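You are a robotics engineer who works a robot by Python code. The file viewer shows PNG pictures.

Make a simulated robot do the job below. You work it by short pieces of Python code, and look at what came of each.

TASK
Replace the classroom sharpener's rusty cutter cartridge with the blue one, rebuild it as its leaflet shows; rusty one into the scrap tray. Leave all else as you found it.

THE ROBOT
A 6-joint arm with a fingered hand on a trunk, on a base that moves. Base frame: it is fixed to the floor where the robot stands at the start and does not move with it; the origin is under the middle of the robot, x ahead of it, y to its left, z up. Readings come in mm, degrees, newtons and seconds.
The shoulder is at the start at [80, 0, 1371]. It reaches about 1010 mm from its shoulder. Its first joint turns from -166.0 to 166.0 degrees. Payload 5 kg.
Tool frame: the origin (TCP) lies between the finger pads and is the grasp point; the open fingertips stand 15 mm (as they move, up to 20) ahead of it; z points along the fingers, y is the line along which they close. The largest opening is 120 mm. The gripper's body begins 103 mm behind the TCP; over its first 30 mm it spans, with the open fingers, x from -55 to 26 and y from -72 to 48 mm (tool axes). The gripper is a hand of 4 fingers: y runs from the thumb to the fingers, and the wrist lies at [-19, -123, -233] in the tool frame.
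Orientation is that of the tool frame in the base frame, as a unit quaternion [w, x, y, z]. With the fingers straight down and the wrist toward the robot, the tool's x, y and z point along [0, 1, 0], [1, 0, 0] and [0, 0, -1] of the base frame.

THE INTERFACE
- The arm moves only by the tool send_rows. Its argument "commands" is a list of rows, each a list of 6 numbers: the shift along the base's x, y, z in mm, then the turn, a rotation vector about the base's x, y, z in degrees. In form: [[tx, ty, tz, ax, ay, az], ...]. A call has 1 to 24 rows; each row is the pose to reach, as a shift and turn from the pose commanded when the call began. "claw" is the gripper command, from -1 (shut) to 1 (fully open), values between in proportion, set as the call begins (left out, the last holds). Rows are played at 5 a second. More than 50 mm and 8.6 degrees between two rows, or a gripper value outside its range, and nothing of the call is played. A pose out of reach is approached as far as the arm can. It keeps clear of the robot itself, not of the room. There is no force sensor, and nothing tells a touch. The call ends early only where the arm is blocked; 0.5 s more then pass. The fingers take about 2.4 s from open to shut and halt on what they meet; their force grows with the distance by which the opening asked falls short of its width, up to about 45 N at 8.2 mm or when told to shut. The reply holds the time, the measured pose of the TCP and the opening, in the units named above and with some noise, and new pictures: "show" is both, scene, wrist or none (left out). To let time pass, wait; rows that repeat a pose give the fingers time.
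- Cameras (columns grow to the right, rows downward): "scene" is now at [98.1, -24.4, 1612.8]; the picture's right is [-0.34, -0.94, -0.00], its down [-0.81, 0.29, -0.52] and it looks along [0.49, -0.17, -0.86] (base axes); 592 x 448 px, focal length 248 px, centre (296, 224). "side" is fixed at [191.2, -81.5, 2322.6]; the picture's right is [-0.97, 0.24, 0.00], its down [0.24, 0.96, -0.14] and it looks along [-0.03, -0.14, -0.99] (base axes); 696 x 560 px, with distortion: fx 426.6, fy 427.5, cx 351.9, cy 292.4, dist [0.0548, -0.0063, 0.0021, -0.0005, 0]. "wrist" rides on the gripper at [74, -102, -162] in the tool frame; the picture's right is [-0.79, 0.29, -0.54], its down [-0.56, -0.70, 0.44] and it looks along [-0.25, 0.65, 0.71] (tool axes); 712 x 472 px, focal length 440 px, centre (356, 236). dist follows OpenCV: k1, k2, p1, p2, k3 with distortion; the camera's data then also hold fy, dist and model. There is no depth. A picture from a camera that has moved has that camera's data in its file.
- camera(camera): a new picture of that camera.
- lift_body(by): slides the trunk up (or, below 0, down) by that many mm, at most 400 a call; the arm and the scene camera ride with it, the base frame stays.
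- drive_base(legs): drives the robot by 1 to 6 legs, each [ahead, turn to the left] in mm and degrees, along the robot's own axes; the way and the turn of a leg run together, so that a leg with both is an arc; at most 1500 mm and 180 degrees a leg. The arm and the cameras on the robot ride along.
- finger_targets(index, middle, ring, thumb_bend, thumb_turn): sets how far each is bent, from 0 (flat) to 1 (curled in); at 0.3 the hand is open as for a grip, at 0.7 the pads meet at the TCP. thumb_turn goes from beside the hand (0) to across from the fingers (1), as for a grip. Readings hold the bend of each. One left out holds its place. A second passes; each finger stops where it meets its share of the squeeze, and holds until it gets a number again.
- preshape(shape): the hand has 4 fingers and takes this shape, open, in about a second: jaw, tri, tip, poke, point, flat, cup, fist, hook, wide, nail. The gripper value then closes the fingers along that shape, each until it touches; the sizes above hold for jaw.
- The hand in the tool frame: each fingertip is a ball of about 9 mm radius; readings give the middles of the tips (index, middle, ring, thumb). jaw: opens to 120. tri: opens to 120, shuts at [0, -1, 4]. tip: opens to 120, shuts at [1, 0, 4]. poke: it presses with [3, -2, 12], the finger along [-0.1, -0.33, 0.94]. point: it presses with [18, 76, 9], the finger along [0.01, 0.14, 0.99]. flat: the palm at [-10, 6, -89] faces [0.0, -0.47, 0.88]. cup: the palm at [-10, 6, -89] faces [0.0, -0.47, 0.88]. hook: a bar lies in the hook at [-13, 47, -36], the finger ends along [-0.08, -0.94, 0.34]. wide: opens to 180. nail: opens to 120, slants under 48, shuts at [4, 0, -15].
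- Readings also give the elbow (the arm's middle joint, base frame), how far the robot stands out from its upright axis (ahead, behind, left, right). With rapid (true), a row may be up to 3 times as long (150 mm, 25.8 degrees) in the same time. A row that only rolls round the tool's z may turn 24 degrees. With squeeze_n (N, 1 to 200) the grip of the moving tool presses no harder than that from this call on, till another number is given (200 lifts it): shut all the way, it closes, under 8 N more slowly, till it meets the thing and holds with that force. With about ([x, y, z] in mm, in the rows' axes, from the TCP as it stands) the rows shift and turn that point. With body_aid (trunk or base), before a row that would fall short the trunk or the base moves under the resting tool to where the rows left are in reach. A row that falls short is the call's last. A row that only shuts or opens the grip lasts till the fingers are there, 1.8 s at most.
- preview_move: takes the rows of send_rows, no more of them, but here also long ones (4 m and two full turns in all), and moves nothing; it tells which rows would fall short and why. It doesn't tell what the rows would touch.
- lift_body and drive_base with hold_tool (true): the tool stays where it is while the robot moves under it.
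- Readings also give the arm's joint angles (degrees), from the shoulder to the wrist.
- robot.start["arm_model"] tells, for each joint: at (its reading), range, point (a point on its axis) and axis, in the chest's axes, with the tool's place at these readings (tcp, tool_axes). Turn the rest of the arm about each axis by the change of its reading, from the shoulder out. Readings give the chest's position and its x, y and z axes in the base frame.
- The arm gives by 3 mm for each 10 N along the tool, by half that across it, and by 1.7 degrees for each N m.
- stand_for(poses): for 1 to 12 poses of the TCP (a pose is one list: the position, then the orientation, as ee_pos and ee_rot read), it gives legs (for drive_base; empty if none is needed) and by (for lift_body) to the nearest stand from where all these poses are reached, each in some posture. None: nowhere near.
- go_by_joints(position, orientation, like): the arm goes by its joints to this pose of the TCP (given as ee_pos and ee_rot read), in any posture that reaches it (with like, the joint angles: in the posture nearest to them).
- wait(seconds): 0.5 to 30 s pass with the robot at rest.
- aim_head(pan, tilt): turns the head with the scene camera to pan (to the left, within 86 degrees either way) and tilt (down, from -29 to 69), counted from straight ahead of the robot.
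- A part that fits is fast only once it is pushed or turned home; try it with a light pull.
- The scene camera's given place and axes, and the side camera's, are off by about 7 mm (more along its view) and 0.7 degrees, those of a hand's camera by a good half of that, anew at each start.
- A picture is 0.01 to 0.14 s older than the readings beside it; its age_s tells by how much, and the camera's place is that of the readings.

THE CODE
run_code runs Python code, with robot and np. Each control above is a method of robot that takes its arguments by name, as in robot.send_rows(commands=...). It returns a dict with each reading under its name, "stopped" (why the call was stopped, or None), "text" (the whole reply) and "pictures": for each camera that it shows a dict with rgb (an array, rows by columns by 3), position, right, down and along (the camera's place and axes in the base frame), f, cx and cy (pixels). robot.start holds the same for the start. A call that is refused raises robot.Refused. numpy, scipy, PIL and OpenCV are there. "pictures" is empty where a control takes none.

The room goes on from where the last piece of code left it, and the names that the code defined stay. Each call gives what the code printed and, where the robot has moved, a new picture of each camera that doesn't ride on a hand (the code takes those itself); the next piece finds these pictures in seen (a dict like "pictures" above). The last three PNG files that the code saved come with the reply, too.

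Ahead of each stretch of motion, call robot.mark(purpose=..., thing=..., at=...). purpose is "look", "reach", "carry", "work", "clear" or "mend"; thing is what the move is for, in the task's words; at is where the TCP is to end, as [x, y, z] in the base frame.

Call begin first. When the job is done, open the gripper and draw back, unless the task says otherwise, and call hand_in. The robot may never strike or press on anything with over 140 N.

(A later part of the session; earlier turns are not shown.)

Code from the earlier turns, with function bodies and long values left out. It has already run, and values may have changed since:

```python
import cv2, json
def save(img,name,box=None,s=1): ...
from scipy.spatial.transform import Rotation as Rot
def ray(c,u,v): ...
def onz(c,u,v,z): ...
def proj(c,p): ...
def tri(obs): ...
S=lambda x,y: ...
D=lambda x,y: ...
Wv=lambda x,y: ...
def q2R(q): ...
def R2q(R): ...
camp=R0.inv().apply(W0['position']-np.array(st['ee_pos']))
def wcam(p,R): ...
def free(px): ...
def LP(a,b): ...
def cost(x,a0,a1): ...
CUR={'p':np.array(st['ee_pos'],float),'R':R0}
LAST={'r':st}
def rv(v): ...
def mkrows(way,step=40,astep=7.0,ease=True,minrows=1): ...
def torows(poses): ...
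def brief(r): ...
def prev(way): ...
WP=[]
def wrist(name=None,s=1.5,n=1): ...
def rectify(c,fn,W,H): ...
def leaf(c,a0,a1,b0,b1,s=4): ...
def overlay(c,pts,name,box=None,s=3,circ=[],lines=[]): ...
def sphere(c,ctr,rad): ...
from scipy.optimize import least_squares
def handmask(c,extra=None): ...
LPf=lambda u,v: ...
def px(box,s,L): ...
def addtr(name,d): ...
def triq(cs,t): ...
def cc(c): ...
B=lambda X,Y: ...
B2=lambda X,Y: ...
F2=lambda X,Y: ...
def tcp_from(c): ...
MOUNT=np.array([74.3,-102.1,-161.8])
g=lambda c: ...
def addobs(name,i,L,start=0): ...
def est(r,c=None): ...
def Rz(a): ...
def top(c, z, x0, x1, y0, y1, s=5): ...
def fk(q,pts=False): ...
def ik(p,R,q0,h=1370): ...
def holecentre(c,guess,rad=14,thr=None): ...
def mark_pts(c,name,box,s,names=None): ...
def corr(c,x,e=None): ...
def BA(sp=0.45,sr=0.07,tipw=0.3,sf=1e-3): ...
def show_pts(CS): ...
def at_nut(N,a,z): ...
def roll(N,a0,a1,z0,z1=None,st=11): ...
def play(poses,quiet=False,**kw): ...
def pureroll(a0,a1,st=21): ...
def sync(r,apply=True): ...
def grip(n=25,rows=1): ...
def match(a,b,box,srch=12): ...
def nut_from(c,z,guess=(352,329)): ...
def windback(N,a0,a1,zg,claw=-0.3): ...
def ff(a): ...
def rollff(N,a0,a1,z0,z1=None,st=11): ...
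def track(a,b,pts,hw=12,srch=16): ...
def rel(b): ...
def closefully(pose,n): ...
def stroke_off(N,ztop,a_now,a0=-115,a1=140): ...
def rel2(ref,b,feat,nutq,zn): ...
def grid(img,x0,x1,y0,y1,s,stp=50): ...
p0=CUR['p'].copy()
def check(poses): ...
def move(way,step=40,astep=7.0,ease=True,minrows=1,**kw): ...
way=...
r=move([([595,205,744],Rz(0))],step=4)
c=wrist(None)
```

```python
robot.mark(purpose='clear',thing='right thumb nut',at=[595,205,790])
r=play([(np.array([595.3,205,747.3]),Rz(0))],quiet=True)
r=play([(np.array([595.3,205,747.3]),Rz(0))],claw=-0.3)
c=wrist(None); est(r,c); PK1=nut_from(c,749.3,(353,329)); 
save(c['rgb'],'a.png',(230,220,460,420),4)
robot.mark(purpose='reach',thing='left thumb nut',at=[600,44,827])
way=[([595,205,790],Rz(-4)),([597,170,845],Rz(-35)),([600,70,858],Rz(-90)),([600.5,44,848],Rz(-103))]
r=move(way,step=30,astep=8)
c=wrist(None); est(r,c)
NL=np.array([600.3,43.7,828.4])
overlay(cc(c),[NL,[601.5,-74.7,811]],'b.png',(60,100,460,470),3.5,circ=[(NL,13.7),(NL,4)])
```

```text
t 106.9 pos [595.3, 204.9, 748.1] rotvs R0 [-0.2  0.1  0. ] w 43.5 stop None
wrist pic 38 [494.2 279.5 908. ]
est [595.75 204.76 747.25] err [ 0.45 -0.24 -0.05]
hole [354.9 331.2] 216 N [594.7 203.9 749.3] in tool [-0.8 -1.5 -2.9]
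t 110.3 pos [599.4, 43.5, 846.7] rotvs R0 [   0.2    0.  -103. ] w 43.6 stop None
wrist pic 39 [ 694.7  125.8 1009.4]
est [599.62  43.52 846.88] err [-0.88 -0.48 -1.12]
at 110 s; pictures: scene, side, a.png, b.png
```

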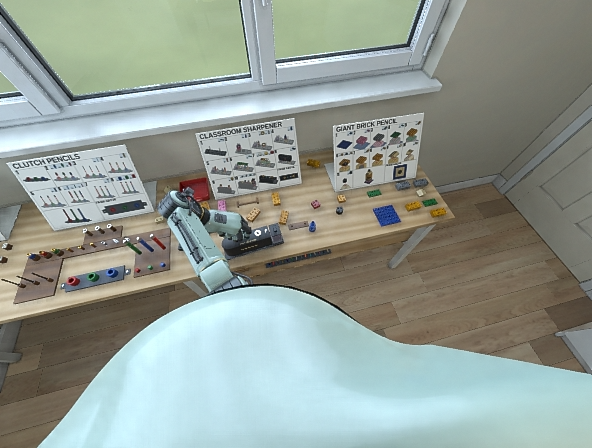

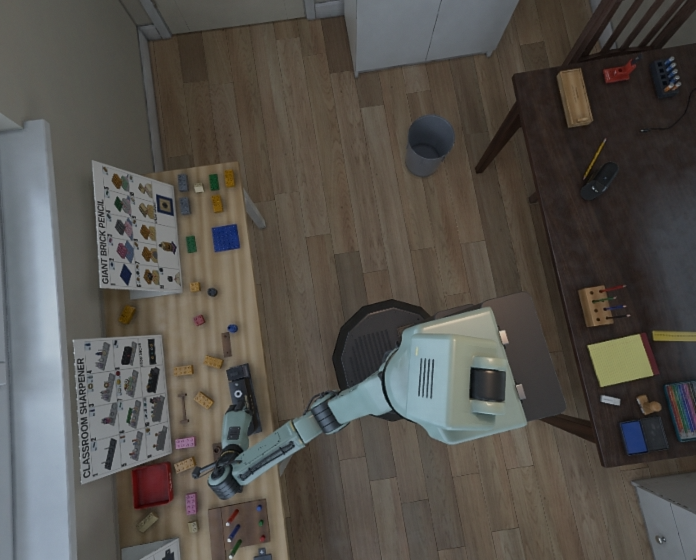

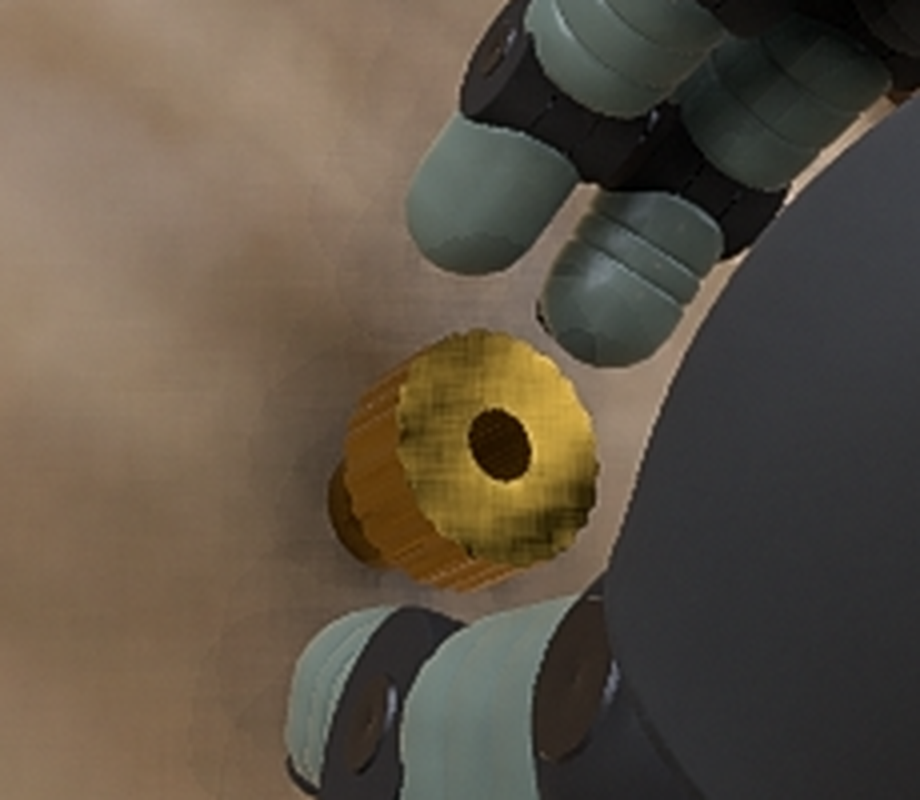

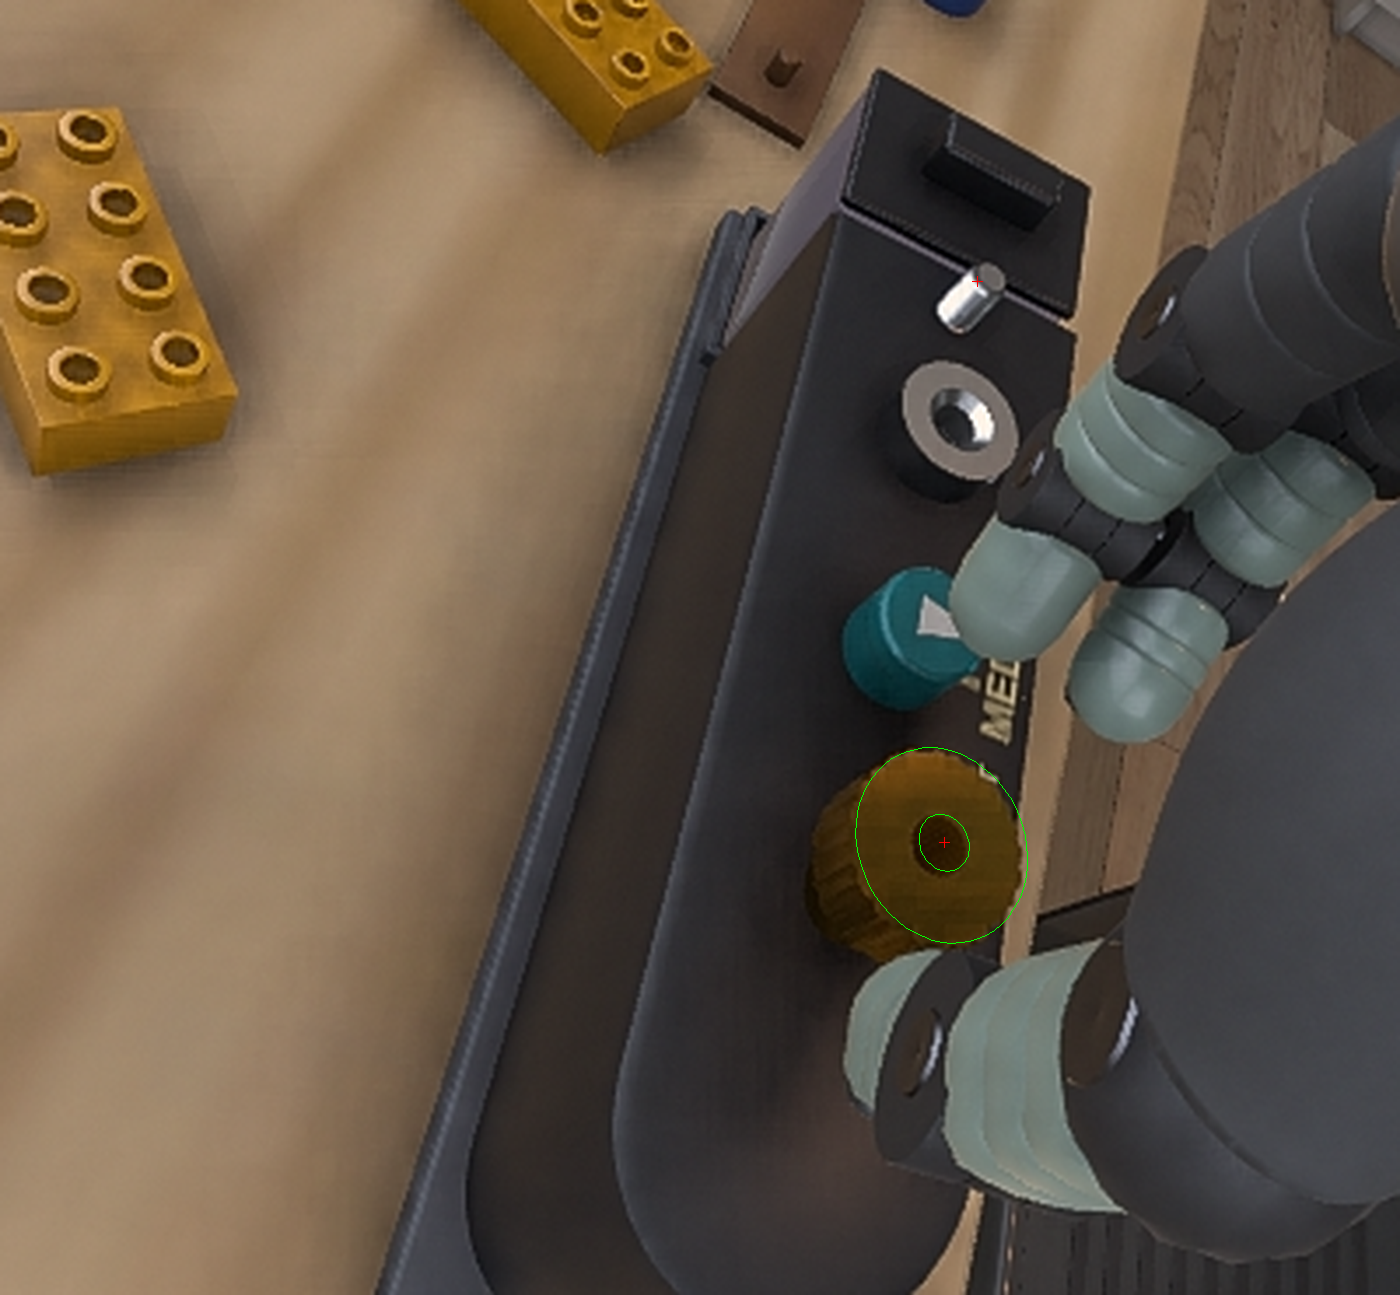

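```python
robot.mark(purpose='work',thing='left thumb nut: unscrew',at=[600,44,833])
N=nut_from(c,828.4,proj(cc(c),NL)); NL=np.array([600.5,43.8,828.4])
r=move([([600.8,44,838],Rz(-104)),([600.8,44,829.8],Rz(-104))],step=6,claw=-0.42)
def stroke2(N,ztop,zg,a0,a1,pre=(1.2,2.2)):
    c=wrist(None); Nn=nut_from(c,ztop,proj(cc(c),[N[0],N[1],ztop]))
    if np.linalg.norm((Nn-N)[:2])>4: raise RuntimeError('nut moved')
    N=np.array([*(0.5*(Nn[:2]+[0.6,-0.4])+0.5*N[:2]),ztop])
    r=play([(CUR['p'].copy(),CUR['R'])],claw=-1,squeeze_n=25)
    rows=rollff(N,a0,a1,zg+pre[0],zg+pre[1],st=11.6); check(rows)
    r=play(rows); c=wrist(None); p=est(r,c)
    return N,p[2]-CUR['p'][2],c
NL,ez,c=stroke2(NL,828.4,829.3,-104,160)
print(LAST['r']['joint angles'])
save(c['rgb'],'b.png',(60,100,460,470),3.5)
```

```text
hole [328.1 341.8] 202 N [601.2  44.5 828.4] in tool [ 1.  -1.2 18.7]
t 111.6 pos [600.6, 44.1, 828.7] rotvs R0 [ 1.000e-01  1.000e-01 -1.038e+02] w 35.9 stop None
wrist pic 40 [696.8 126.  990.9]
hole [348.8 329.7] 224 N [601.9  45.6 828.4] in tool [ 1.  -0.7  0.1]
t 113.1 pos [600.8, 45.0, 829.8] rotvs R0 [ 1.000e-01  1.000e-01 -1.037e+02] w 21.0 stop None
would fall short: row 17, 18, 19, 20, 21, 22, 23, 24 (row 17: joint 5 at its end (1 is at the shoulder); short by 3.0 mm and 151.0 degrees; another posture of the arm reaches the last pose; with body_aid the robot looks for a place from which the rows are in reach)
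fingertips at the last pose, as now bent (base frame): [[579.0, 40.0, 827.0], [588.0, 62.0, 827.0], [619.0, 73.0, 901.0], [618.0, 38.0, 828.0]]
Traceback (most recent call last):
  File "code47", line 13, in <module>
    NL,ez,c=stroke2(NL,828.4,829.3,-104,160)
            ~~~~~~~^^^^^^^^^^^^^^^^^^^^^^^^^
  File "code47", line 10, in stroke2
    rows=rollff(N,a0,a1,zg+pre[0],zg+pre[1],st=11.6); check(rows)
                                                      ~~~~~^^^^^^
  File "code44", line 5, in check
    if not t.startswith('every row'): print(t); raise RuntimeError('preview short')
                                                ^^^^^^^^^^^^^^^^^^^^^^^^^^^^^^^^^^^
RuntimeError: preview short
at 113 s; pictures: scene, side
```

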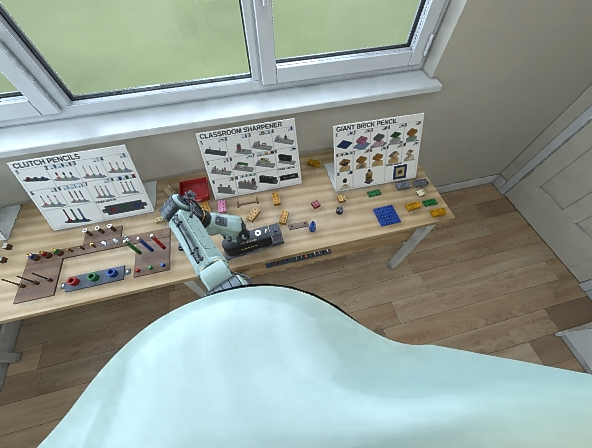

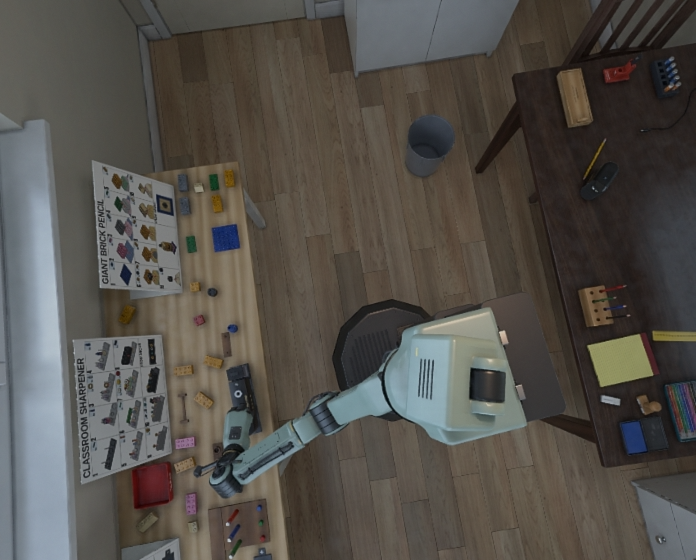

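```python
def unwrap(rows):
    out=[];last=np.zeros(3)
    for r_ in rows:
        v=np.array(r_[3:]);n=np.linalg.norm(v)
        if n>1e-6:
            alt=v*(n-360)/n
            if np.linalg.norm(alt-last)<np.linalg.norm(v-last): v=alt
        last=v;out.append(list(r_[:3])+list(map(float,v)))
    return out
def check(poses):
    idx=np.unique(np.linspace(0,len(poses)-1,min(24,len(poses))).round().astype(int))
    t=robot.preview_move(commands=unwrap(torows([poses[i] for i in idx])))['text']
    if not t.startswith('every row'): print(t); raise RuntimeError('preview short')
NL=np.array([601.2,44.5,828.4])
rows=rollff(NL,-104,160,830.0,831.3,st=11.6); check(rows)
r=play(rows); c=wrist(None); p=est(r,c)
print(r['joint angles'],r['fingertips'])
save(c['rgb'],'b.png',(60,100,460,470),3.5)
```

```text
t 118.4 pos [602.0, 44.2, 831.0] rotvs R0 [ -0.2  -1.1 160. ] w 16.8 stop None
wrist pic 41 [673.6 -62.  992.8]
est [602.92  44.42 831.45] err [ 3.22 -0.78  0.15]
[-1.6, 46.2, 0.0, 31.4, 14.4, -111.8, -157.4] [[12.3, 17.5, 4.6], [-12.3, 15.4, 4.2], [-33.2, -5.0, -76.4], [-0.1, -18.5, 3.2]]
at 118 s; pictures: scene, side, b.png
```

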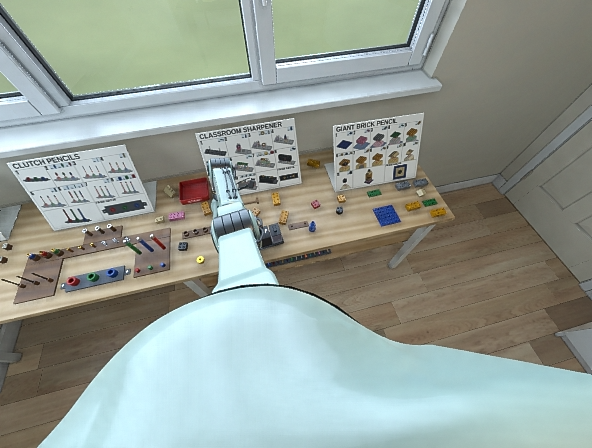

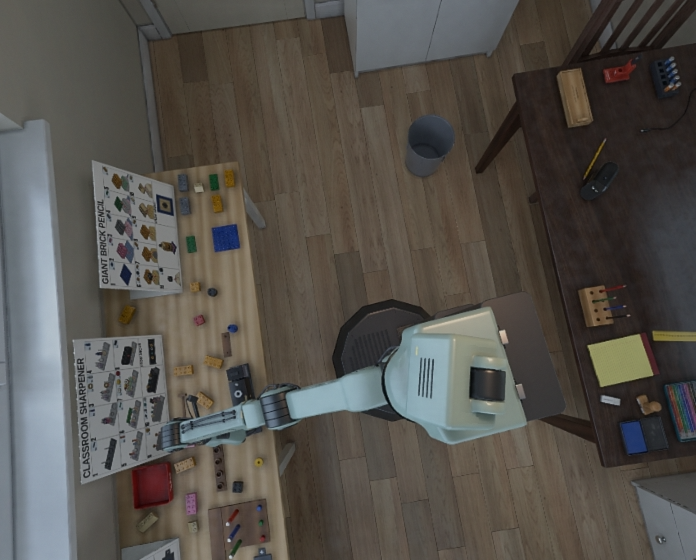

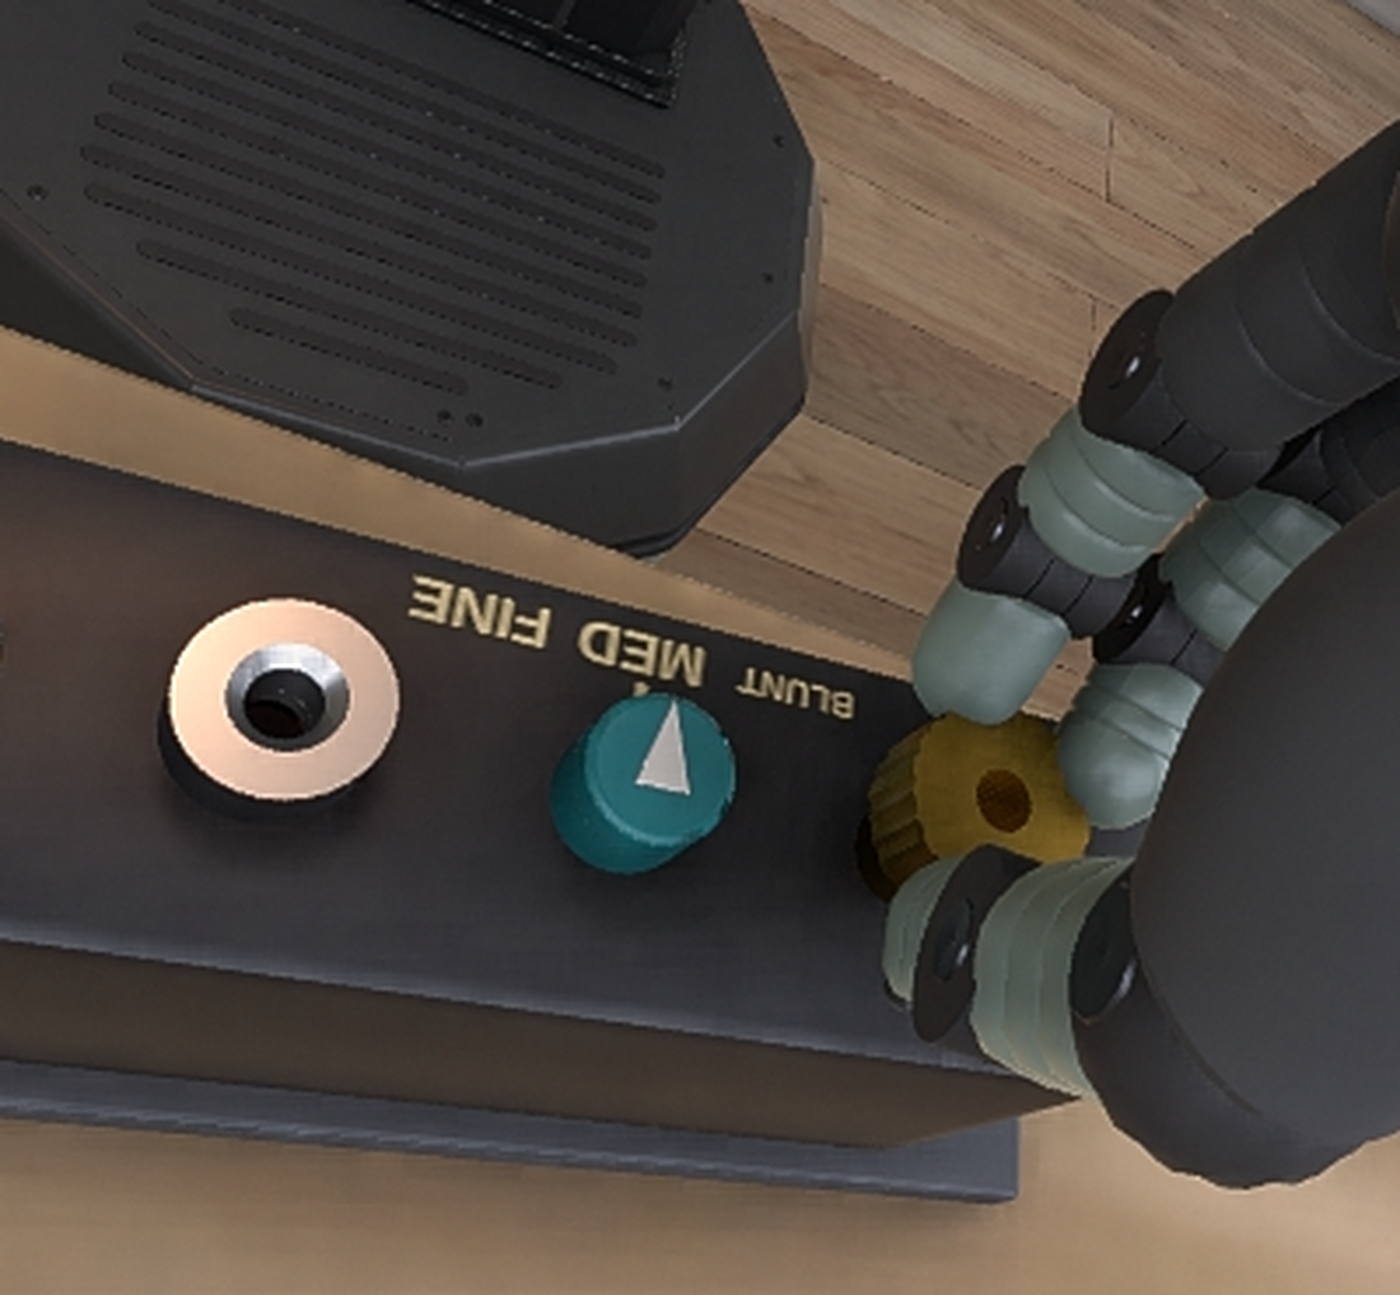

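```python
def ff(a): return np.array([np.interp(a,[-115,-45,15,85,140],[0,0.5,-0.2,-0.6,-0.7]),np.interp(a,[-115,-45,15,85,140],[0,0,0.5,0.7,0.6]),0])
def windback(N,a0,a1,zg,claw=-0.42,up=4):
    play([(CUR['p'].copy(),CUR['R'])],claw=claw,quiet=True)
    pz=at_nut(N,a0,zg+up)[0]
    r=play([(pz,Rz(a0))]+[(pz,R) for _,R in pureroll(a0,a1)]+[at_nut(N,a1,zg+1),at_nut(N,a1,zg)])
    return r
NL=np.array([602.3,44.7,828.4]); zt=829.3
for k in range(4):
    zg=max(829.5,zt-0.8)
    windback(NL,160,-104,zg+0.4)
    NL,ez,c=stroke2(NL,zt,zg,-104,160,pre=(0.8,2.0)); zt+=0.92
    print('stroke',k+2,NL,ez)
save(c['rgb'],'b.png',(60,100,460,470),3.5)
```

```text
t 124.2 pos [602.9, 45.7, 829.8] rotvs R0 [  -0.2    0.  -103.9] w 35.0 stop None
wrist pic 42 [699.1 126.2 991.1]
hole [352.4 330.6] 210 N [600.9  45.  829.3] in tool [-1.   0.1  0.4]
t 125.7 pos [602.6, 45.7, 829.6] rotvs R0 [  -0.2    0.  -103.8] w 18.0 stop None
t 130.8 pos [602.8, 43.6, 830.8] rotvs R0 [ -0.3  -0.6 159.8] w 16.8 stop None
wrist pic 43 [671.3 -61.4 992.8]
est [602.49  43.8  830.81] err [ 1.29 -1.43 -0.69]
stroke 2 [601.89275001  44.63318305 829.3       ] -0.686067576270375
t 136.5 pos [603.6, 44.7, 829.6] rotvs R0 [  -0.4    0.  -103.9] w 37.0 stop None
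wrist pic 44 [700.1 126.1 990.6]
hole [354.1 330.8] 216 N [601.9  45.6 830.2] in tool [-1.1 -0.4 -1.1]
t 138.0 pos [603.3, 44.2, 829.6] rotvs R0 [  -0.4    0.  -103.9] w 19.8 stop None
t 143.2 pos [601.1, 42.6, 830.5] rotvs R0 [ -0.3  -1.  159.6] w 17.8 stop None
wrist pic 45 [671.  -63.2 991. ]
est [601.53  43.21 830.28] err [ 0.03 -2.31 -1.22]
stroke 3 [602.20316401  44.91559162 830.22      ] -1.2249100674873716
t 149.0 pos [602.8, 44.8, 831.2] rotvs R0 [  -0.3    0.3 -104. ] w 35.7 stop None
wrist pic 46 [699.9 124.9 992.6]
hole [353.5 330.2] 208 N [601.3  44.4 831.1] in tool [-1.2  0.2 -0.2]
t 150.5 pos [602.9, 44.9, 830.9] rotvs R0 [  -0.3    0.3 -103.9] w 18.7 stop None
t 155.7 pos [602.0, 44.1, 832.9] rotvs R0 [-1.0e-01 -6.0e-01  1.6e+02] w 16.6 stop None
wrist pic 47 [671.5 -62.3 993.1]
est [601.62  43.67 832.3 ] err [ 0.25 -1.38 -0.04]
stroke 4 [602.06878474  44.45573563 831.14      ] -0.03506034142719727
t 161.4 pos [603.3, 44.7, 831.7] rotvs R0 [-1.00e-01  3.00e-01 -1.04e+02] w 35.6 stop None
wrist pic 48 [700.1 126.1 993.1]
hole [354.5 330.5] 217 N [602.2  45.9 832.1] in tool [-1.3 -0.2 -1.1]
t 162.5 pos [603.4, 44.7, 831.5] rotvs R0 [   0.     0.4 -103.9] w 20.2 stop None
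t 167.7 pos [603.9, 42.6, 833.3] rotvs R0 [  0.2  -0.5 160.2] w 16.0 stop None
wrist pic 49 [673.4 -61.2 993.6]
est [603.42  43.55 832.85] err [ 1.67 -2.05 -0.41]
stroke 5 [602.44205359  45.00045186 832.06      ] -0.40928174508758275
at 168 s; pictures: scene, side, b.png
```

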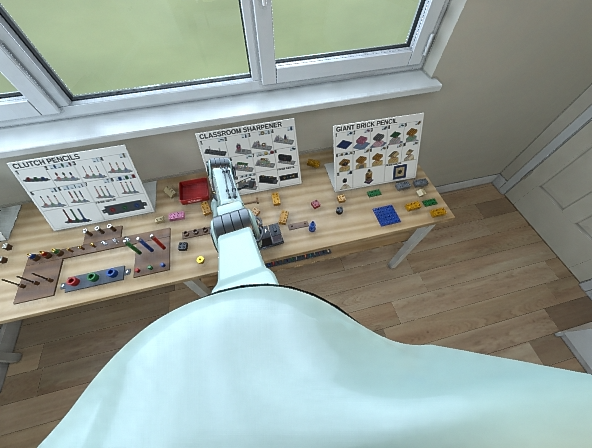

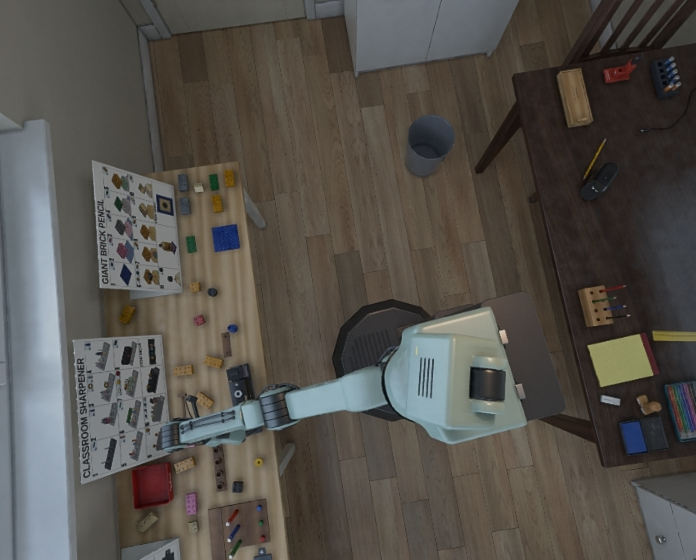

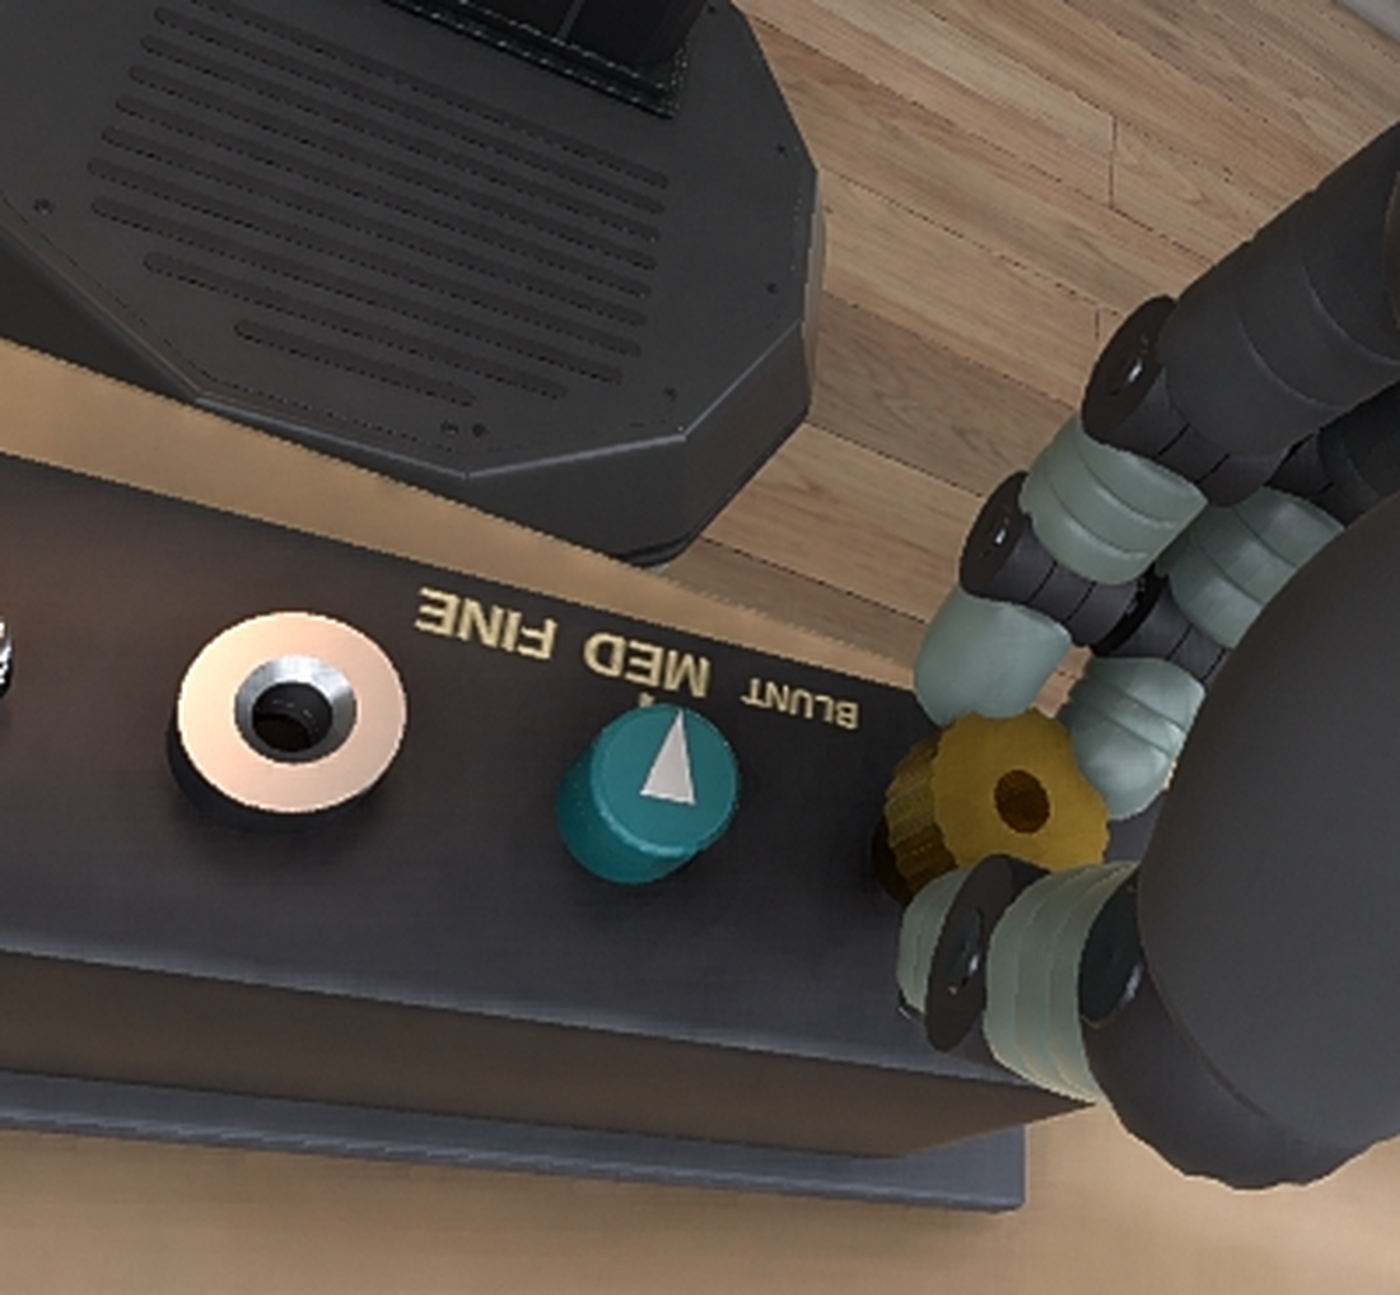

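```python
zt=833.0; zg=831.8
windback(NL,160,-104,zg+0.4)
c=wrist(None); Nn=nut_from(c,zt,proj(cc(c),[NL[0],NL[1],zt]))
r=play([(CUR['p'].copy(),CUR['R'])],claw=-1,squeeze_n=25)
a=-104
for a1,zz in((35,836.3),(95,836.6),(160,837)):
    r=play(rollff(NL,a,a1,max(CUR['p'][2],834),zz)); a=a1
    c=wrist(None); p=est(r,c); print(holecentre(c,(353,329)))
    if p[2]>zz-1.2: break
print(a)
save(c['rgb'],'b.png',(160,200,460,470),4)
```

```text
t 173.5 pos [603.5, 46.0, 831.7] rotvs R0 [   0.     0.4 -104. ] w 33.6 stop None
wrist pic 50 [700.  126.4 993.3]
hole [355.4 327.4] 208 N [602.1  45.  833. ] in tool [-0.9  1.  -1.8]
t 174.6 pos [603.6, 45.5, 831.3] rotvs R0 [   0.     0.4 -103.9] w 20.1 stop None
t 177.8 pos [600.2, 44.6, 832.4] rotvs R0 [-0.4  0.1 35.2] w 16.7 stop None
wrist pic 51 [474.2  47.3 995. ]
est [600.42  44.73 832.88] err [-1.7  -0.83 -3.42]
(array([356.09432469, 331.61429756]), 207.3125)
t 179.8 pos [600.8, 44.1, 834.1] rotvs R0 [-0.3 -0.3 94.9] w 17.3 stop None
wrist pic 52 [535.2 -64.5 996. ]
est [601.11  43.65 834.21] err [-0.71 -2.03 -2.39]
(array([358.9160993 , 332.33929758]), 188.1875)
t 181.7 pos [603.2, 44.1, 836.2] rotvs R0 [ -0.2   0.2 160. ] w 17.5 stop None
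wrist pic 53 [671.7 -59.8 998.8]
est [602.31  44.1  836.28] err [ 0.56 -1.5  -0.72]
(array([359.20319748, 331.8519715 ]), 188.625)
160
at 182 s; pictures: scene, side, b.png
```

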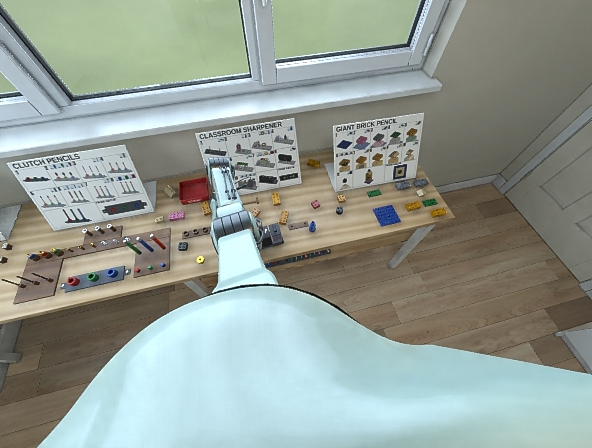

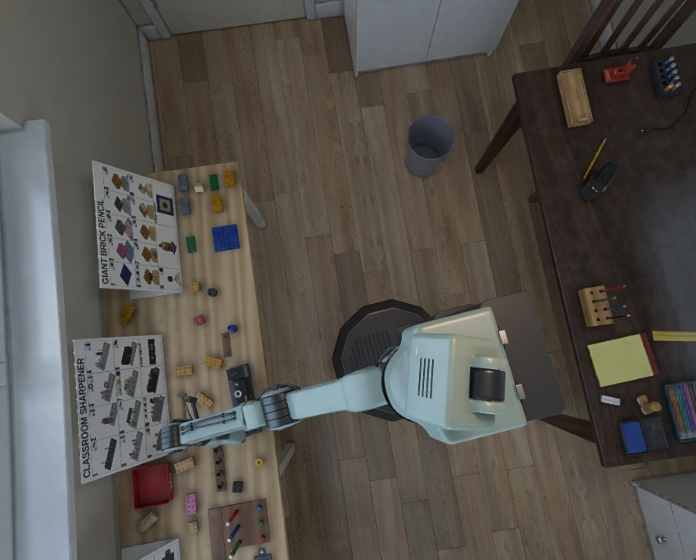

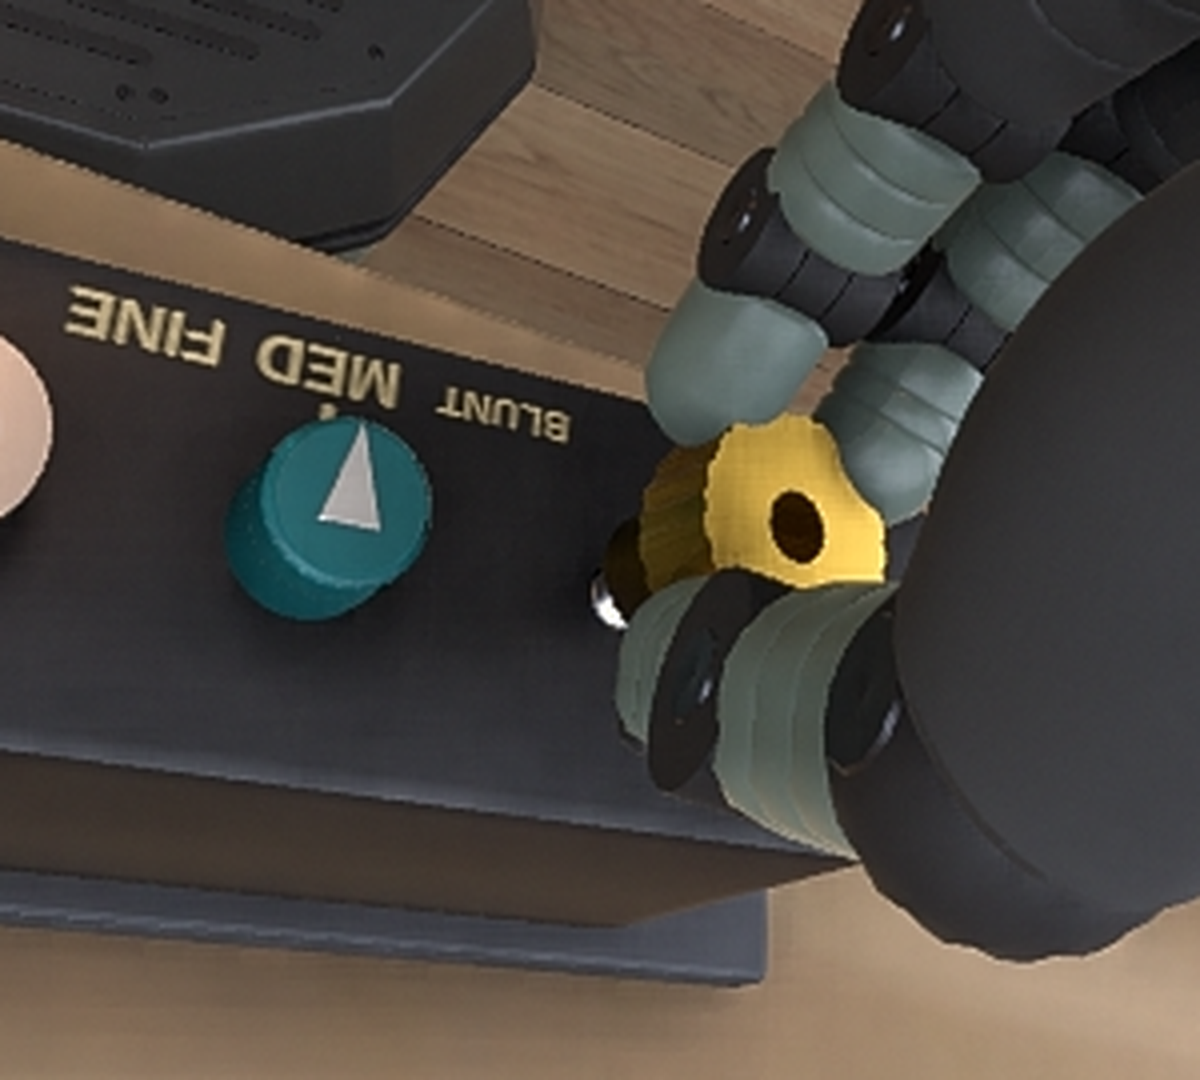

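```python
CT=cc(wcam([0,0,0],Rot.identity()))  # camera in the tool frame
CT['position']=CT['position']+(MOUNT-camp)
def contour(c,guess,rad=14):
    u,v=int(round(guess[0])),int(round(guess[1]))
    g=c['rgb'][v-rad:v+rad+1,u-rad:u+rad+1].astype(float).sum(2)
    g=cv2.resize(g,None,fx=4,fy=4,interpolation=cv2.INTER_LINEAR)
    m0=g[rad*4-4:rad*4+8,rad*4-4:rad*4+8].mean(); hi=np.percentile(g,75)
    n,lab=cv2.connectedComponents((g<(m0+hi)/2).astype(np.uint8))
    m=(lab==lab[rad*4+2,rad*4+2]).astype(np.uint8)
    ct=max(cv2.findContours(m,cv2.RETR_EXTERNAL,cv2.CHAIN_APPROX_NONE)[0],key=len)[:,0]
    return (ct+0.5)/4+[u-rad,v-rad]
def fitcirc(cam,pts,z,n0=(0,0,1)):
    def f(x):
        n=np.array([x[2],x[3],1.]);n/=np.linalg.norm(n);C=np.array([x[0],x[1],z]);out=[]
        for u,v in pts:
            o,d=ray(cam,u,v);p=o+d*((C-o)@n)/(d@n);out.append(np.linalg.norm(p-C)-x[4])
        return out
    C0=onz(cam,*np.mean(pts,0),z)
    o=least_squares(f,[C0[0],C0[1],0,0,4.]);x=o.x
    print('centre',x[:2].round(2),'tilt(deg) of axis toward x,y',np.degrees(np.arctan(x[2:4])).round(1),'r',x[4].round(2),'rms',np.std(o.fun).round(2));return x
for i,g in((9,(349,328)),(33,(352,329)),(35,(355,329)),(38,(355,331)),(49,(352,329)),(51,(356,331)),(52,(359,332)),(53,(359,332))):
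    print(i,end=' ');fitcirc(CT,contour(WP[i],g)[::3],-1.5)
```

```text
9 centre [ 1.59 -1.12] tilt(deg) of axis toward x,y [ 1.1 -0.4] r 4.05 rms 0.07
33 centre [ 0.08 -0.19] tilt(deg) of axis toward x,y [1.6 0.5] r 4.11 rms 0.08
35 centre [-1.39  0.46] tilt(deg) of axis toward x,y [ 3.4 -2.9] r 4.14 rms 0.09
38 centre [-1.44 -0.6 ] tilt(deg) of axis toward x,y [-0.2 -2.5] r 4.19 rms 0.07
49 centre [ 0.27 -0.52] tilt(deg) of axis toward x,y [ 0.1 -0.2] r 4.11 rms 0.08
51 centre [-2.07 -0.44] tilt(deg) of axis toward x,y [ 0.8 -2. ] r 4.12 rms 0.1
52 centre [-3.55  0.05] tilt(deg) of axis toward x,y [ 8.6 -3.2] r 4.08 rms 0.07
53 centre [-3.61  0.35] tilt(deg) of axis toward x,y [ 9.  -1.1] r 4.05 rms 0.08
at 182 s; pictures: none, as the robot has not moved
```

```python
robot.mark(purpose='carry',thing='left thumb nut',at=[597,258,748])
p0=CUR['p'].copy()
RT=rv([-8,-1.5,0])*Rz(0)
way=[(p0+[0,0,7],Rz(158)),(p0+[0,3,11],Rz(140)),([601,80,852],Rz(105)),([598,200,850],Rz(30)),([597,250,810],rv([-6,-1,0])*Rz(4)),([597,258,780],RT),([597,258,754],RT)]
r=move(way,step=30,astep=8)
c=wrist(None); p=est(r,c)
xx=fitcirc(CT,contour(c,(359,332))[::3],-1.5)
save(c['rgb'],'b.png',(230,220,460,420),5)
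```

```text
t 186.9 pos [596.0, 259.9, 754.1] rotvs R0 [-8.1 -1.3  0.3] w 17.3 stop None
wrist pic 54 [489.9 354.8 902.9]
est [596.1  259.62 754.82] err [-0.9   1.62  0.82]
centre [-3.12  0.5 ] tilt(deg) of axis toward x,y [ 1.7 -3.5] r 4.15 rms 0.08
at 187 s; pictures: scene, side, b.png
```

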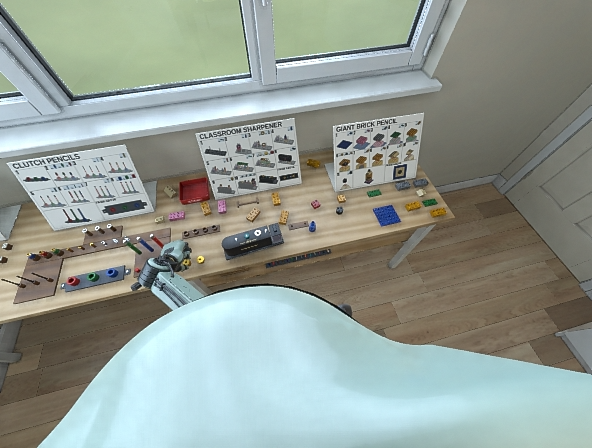

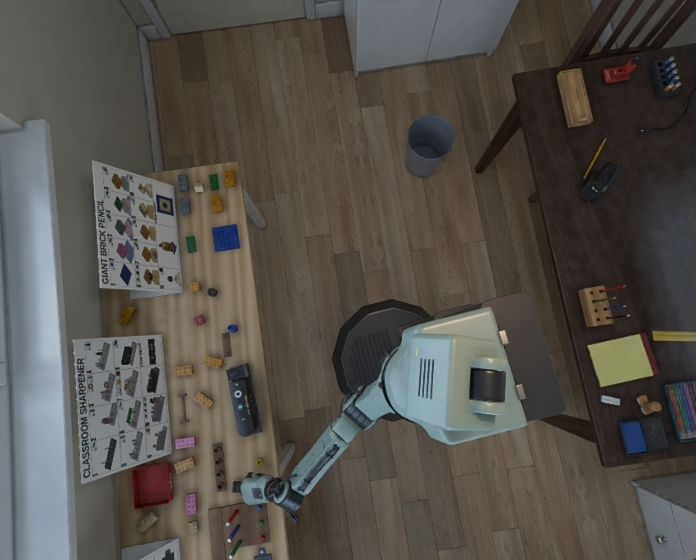

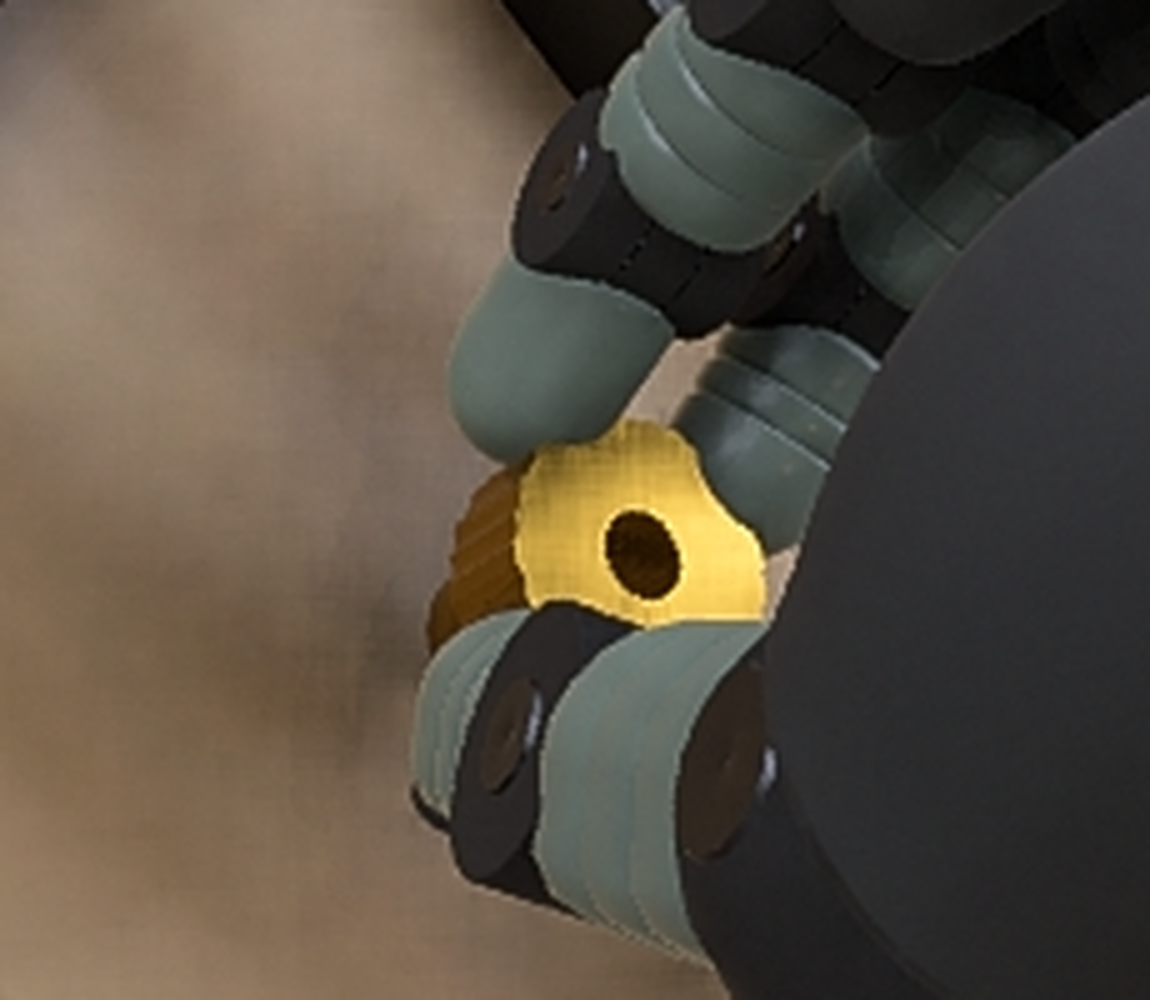

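```python
RT=rv([-1.2,-2.8,0])*Rz(0)
r=move([([597,258,752],RT),([597,258,746],RT)],step=3,astep=4)
c=wrist(None); p=est(r,c)
if p[2]-746>0.8:
    robot.mark(purpose='clear',thing='left thumb nut',at=[597,258,790])
    r=play([(CUR['p']+[0,0,1],RT)],quiet=True)
    r=play([(CUR['p'].copy(),RT)],claw=-0.3)
    c=wrist(None); PK2=nut_from(c,749.3,(357,330))
save(c['rgb'],'b.png',(230,220,460,420),4)
```

```text
t 188.4 pos [596.5, 257.7, 747.9] rotvs R0 [-1.1 -3.  -0.2] w 16.2 stop None
wrist pic 55 [488.9 336.2 902.2]
est [597.7  258.17 747.58] err [0.7  0.17 1.58]
t 190.2 pos [596.9, 257.3, 746.2] rotvs R0 [-1.3 -2.8 -0.1] w 44.0 stop None
wrist pic 56 [488.5 335.5 901.2]
hole [361.1 332.1] 198 N [598.1 253.8 749.3] in tool [-3.9 -0.2 -2.9]
at 190 s; pictures: scene, side, b.png
```

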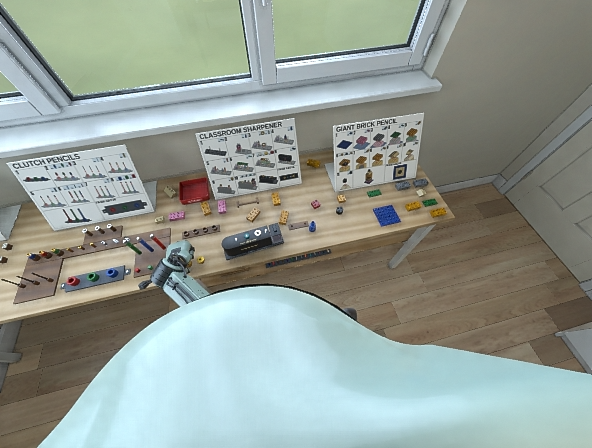

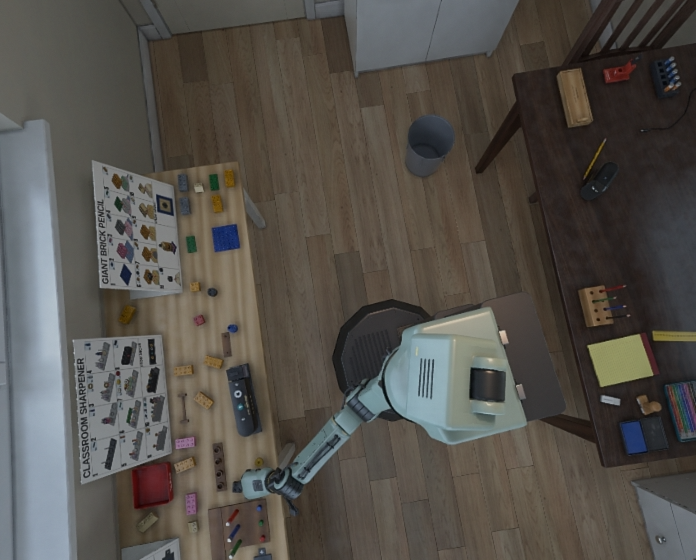

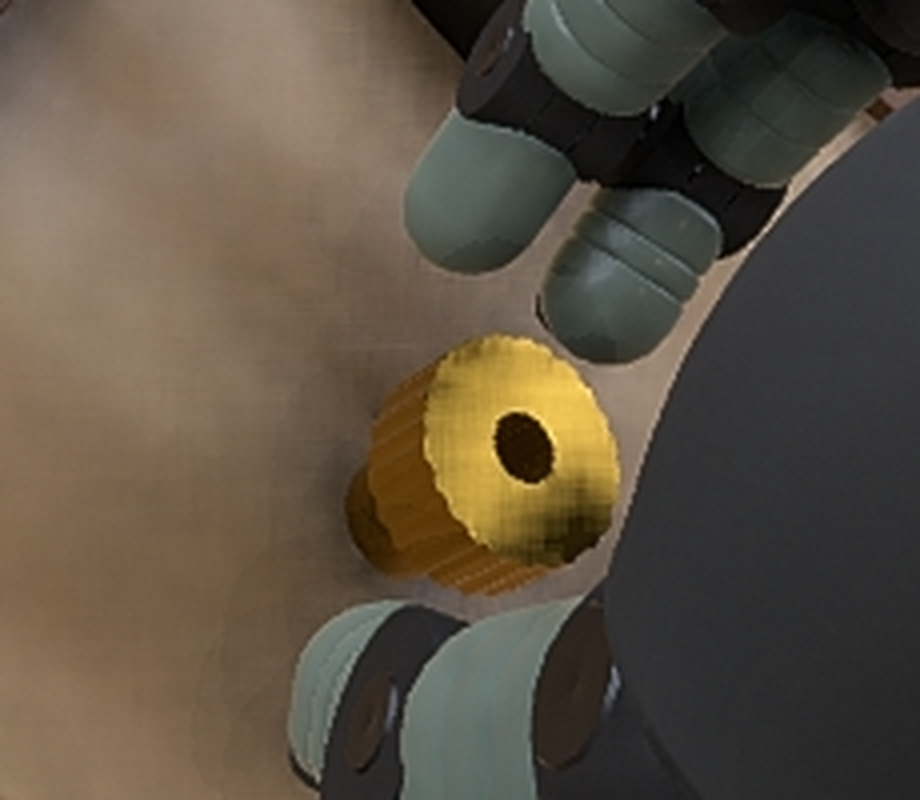

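```python
r=move([([597,257,775],RT)],step=20)
robot.mark(purpose='reach',thing='sharpener housing',at=[602,5,792])
r=move([([599,215,825],Rz(0)),([602,120,855],Rz(0)),([602,30,855],Rz(-0.3)),([602,5,842],Rz(-0.3))],step=35,claw=0.35)
c=wrist('a.png',s=2); est(r,c); sync(r,False)
save(top(cc(c),803,555,650,-110,130,6),'b.png')
```

```text
t 191.1 pos [599.3, 256.2, 774.9] rotvs R0 [-1.3 -2.8 -0.1] w 44.0 stop None
t 193.6 pos [602.1, 3.8, 841.3] rotvs R0 [ 0.1 -0.1 -0.2] w 77.4 stop None
wrist pic 57 [ 502.4   77.4 1002.9]
est [603.1    3.48 841.06] err [ 1.1  -1.52 -0.94]
sync [602.45   5.16 842.03] was [602.   5. 842.] spread [0.3  0.34 0.3 ]
at 194 s; pictures: scene, side, a.png, b.png
```

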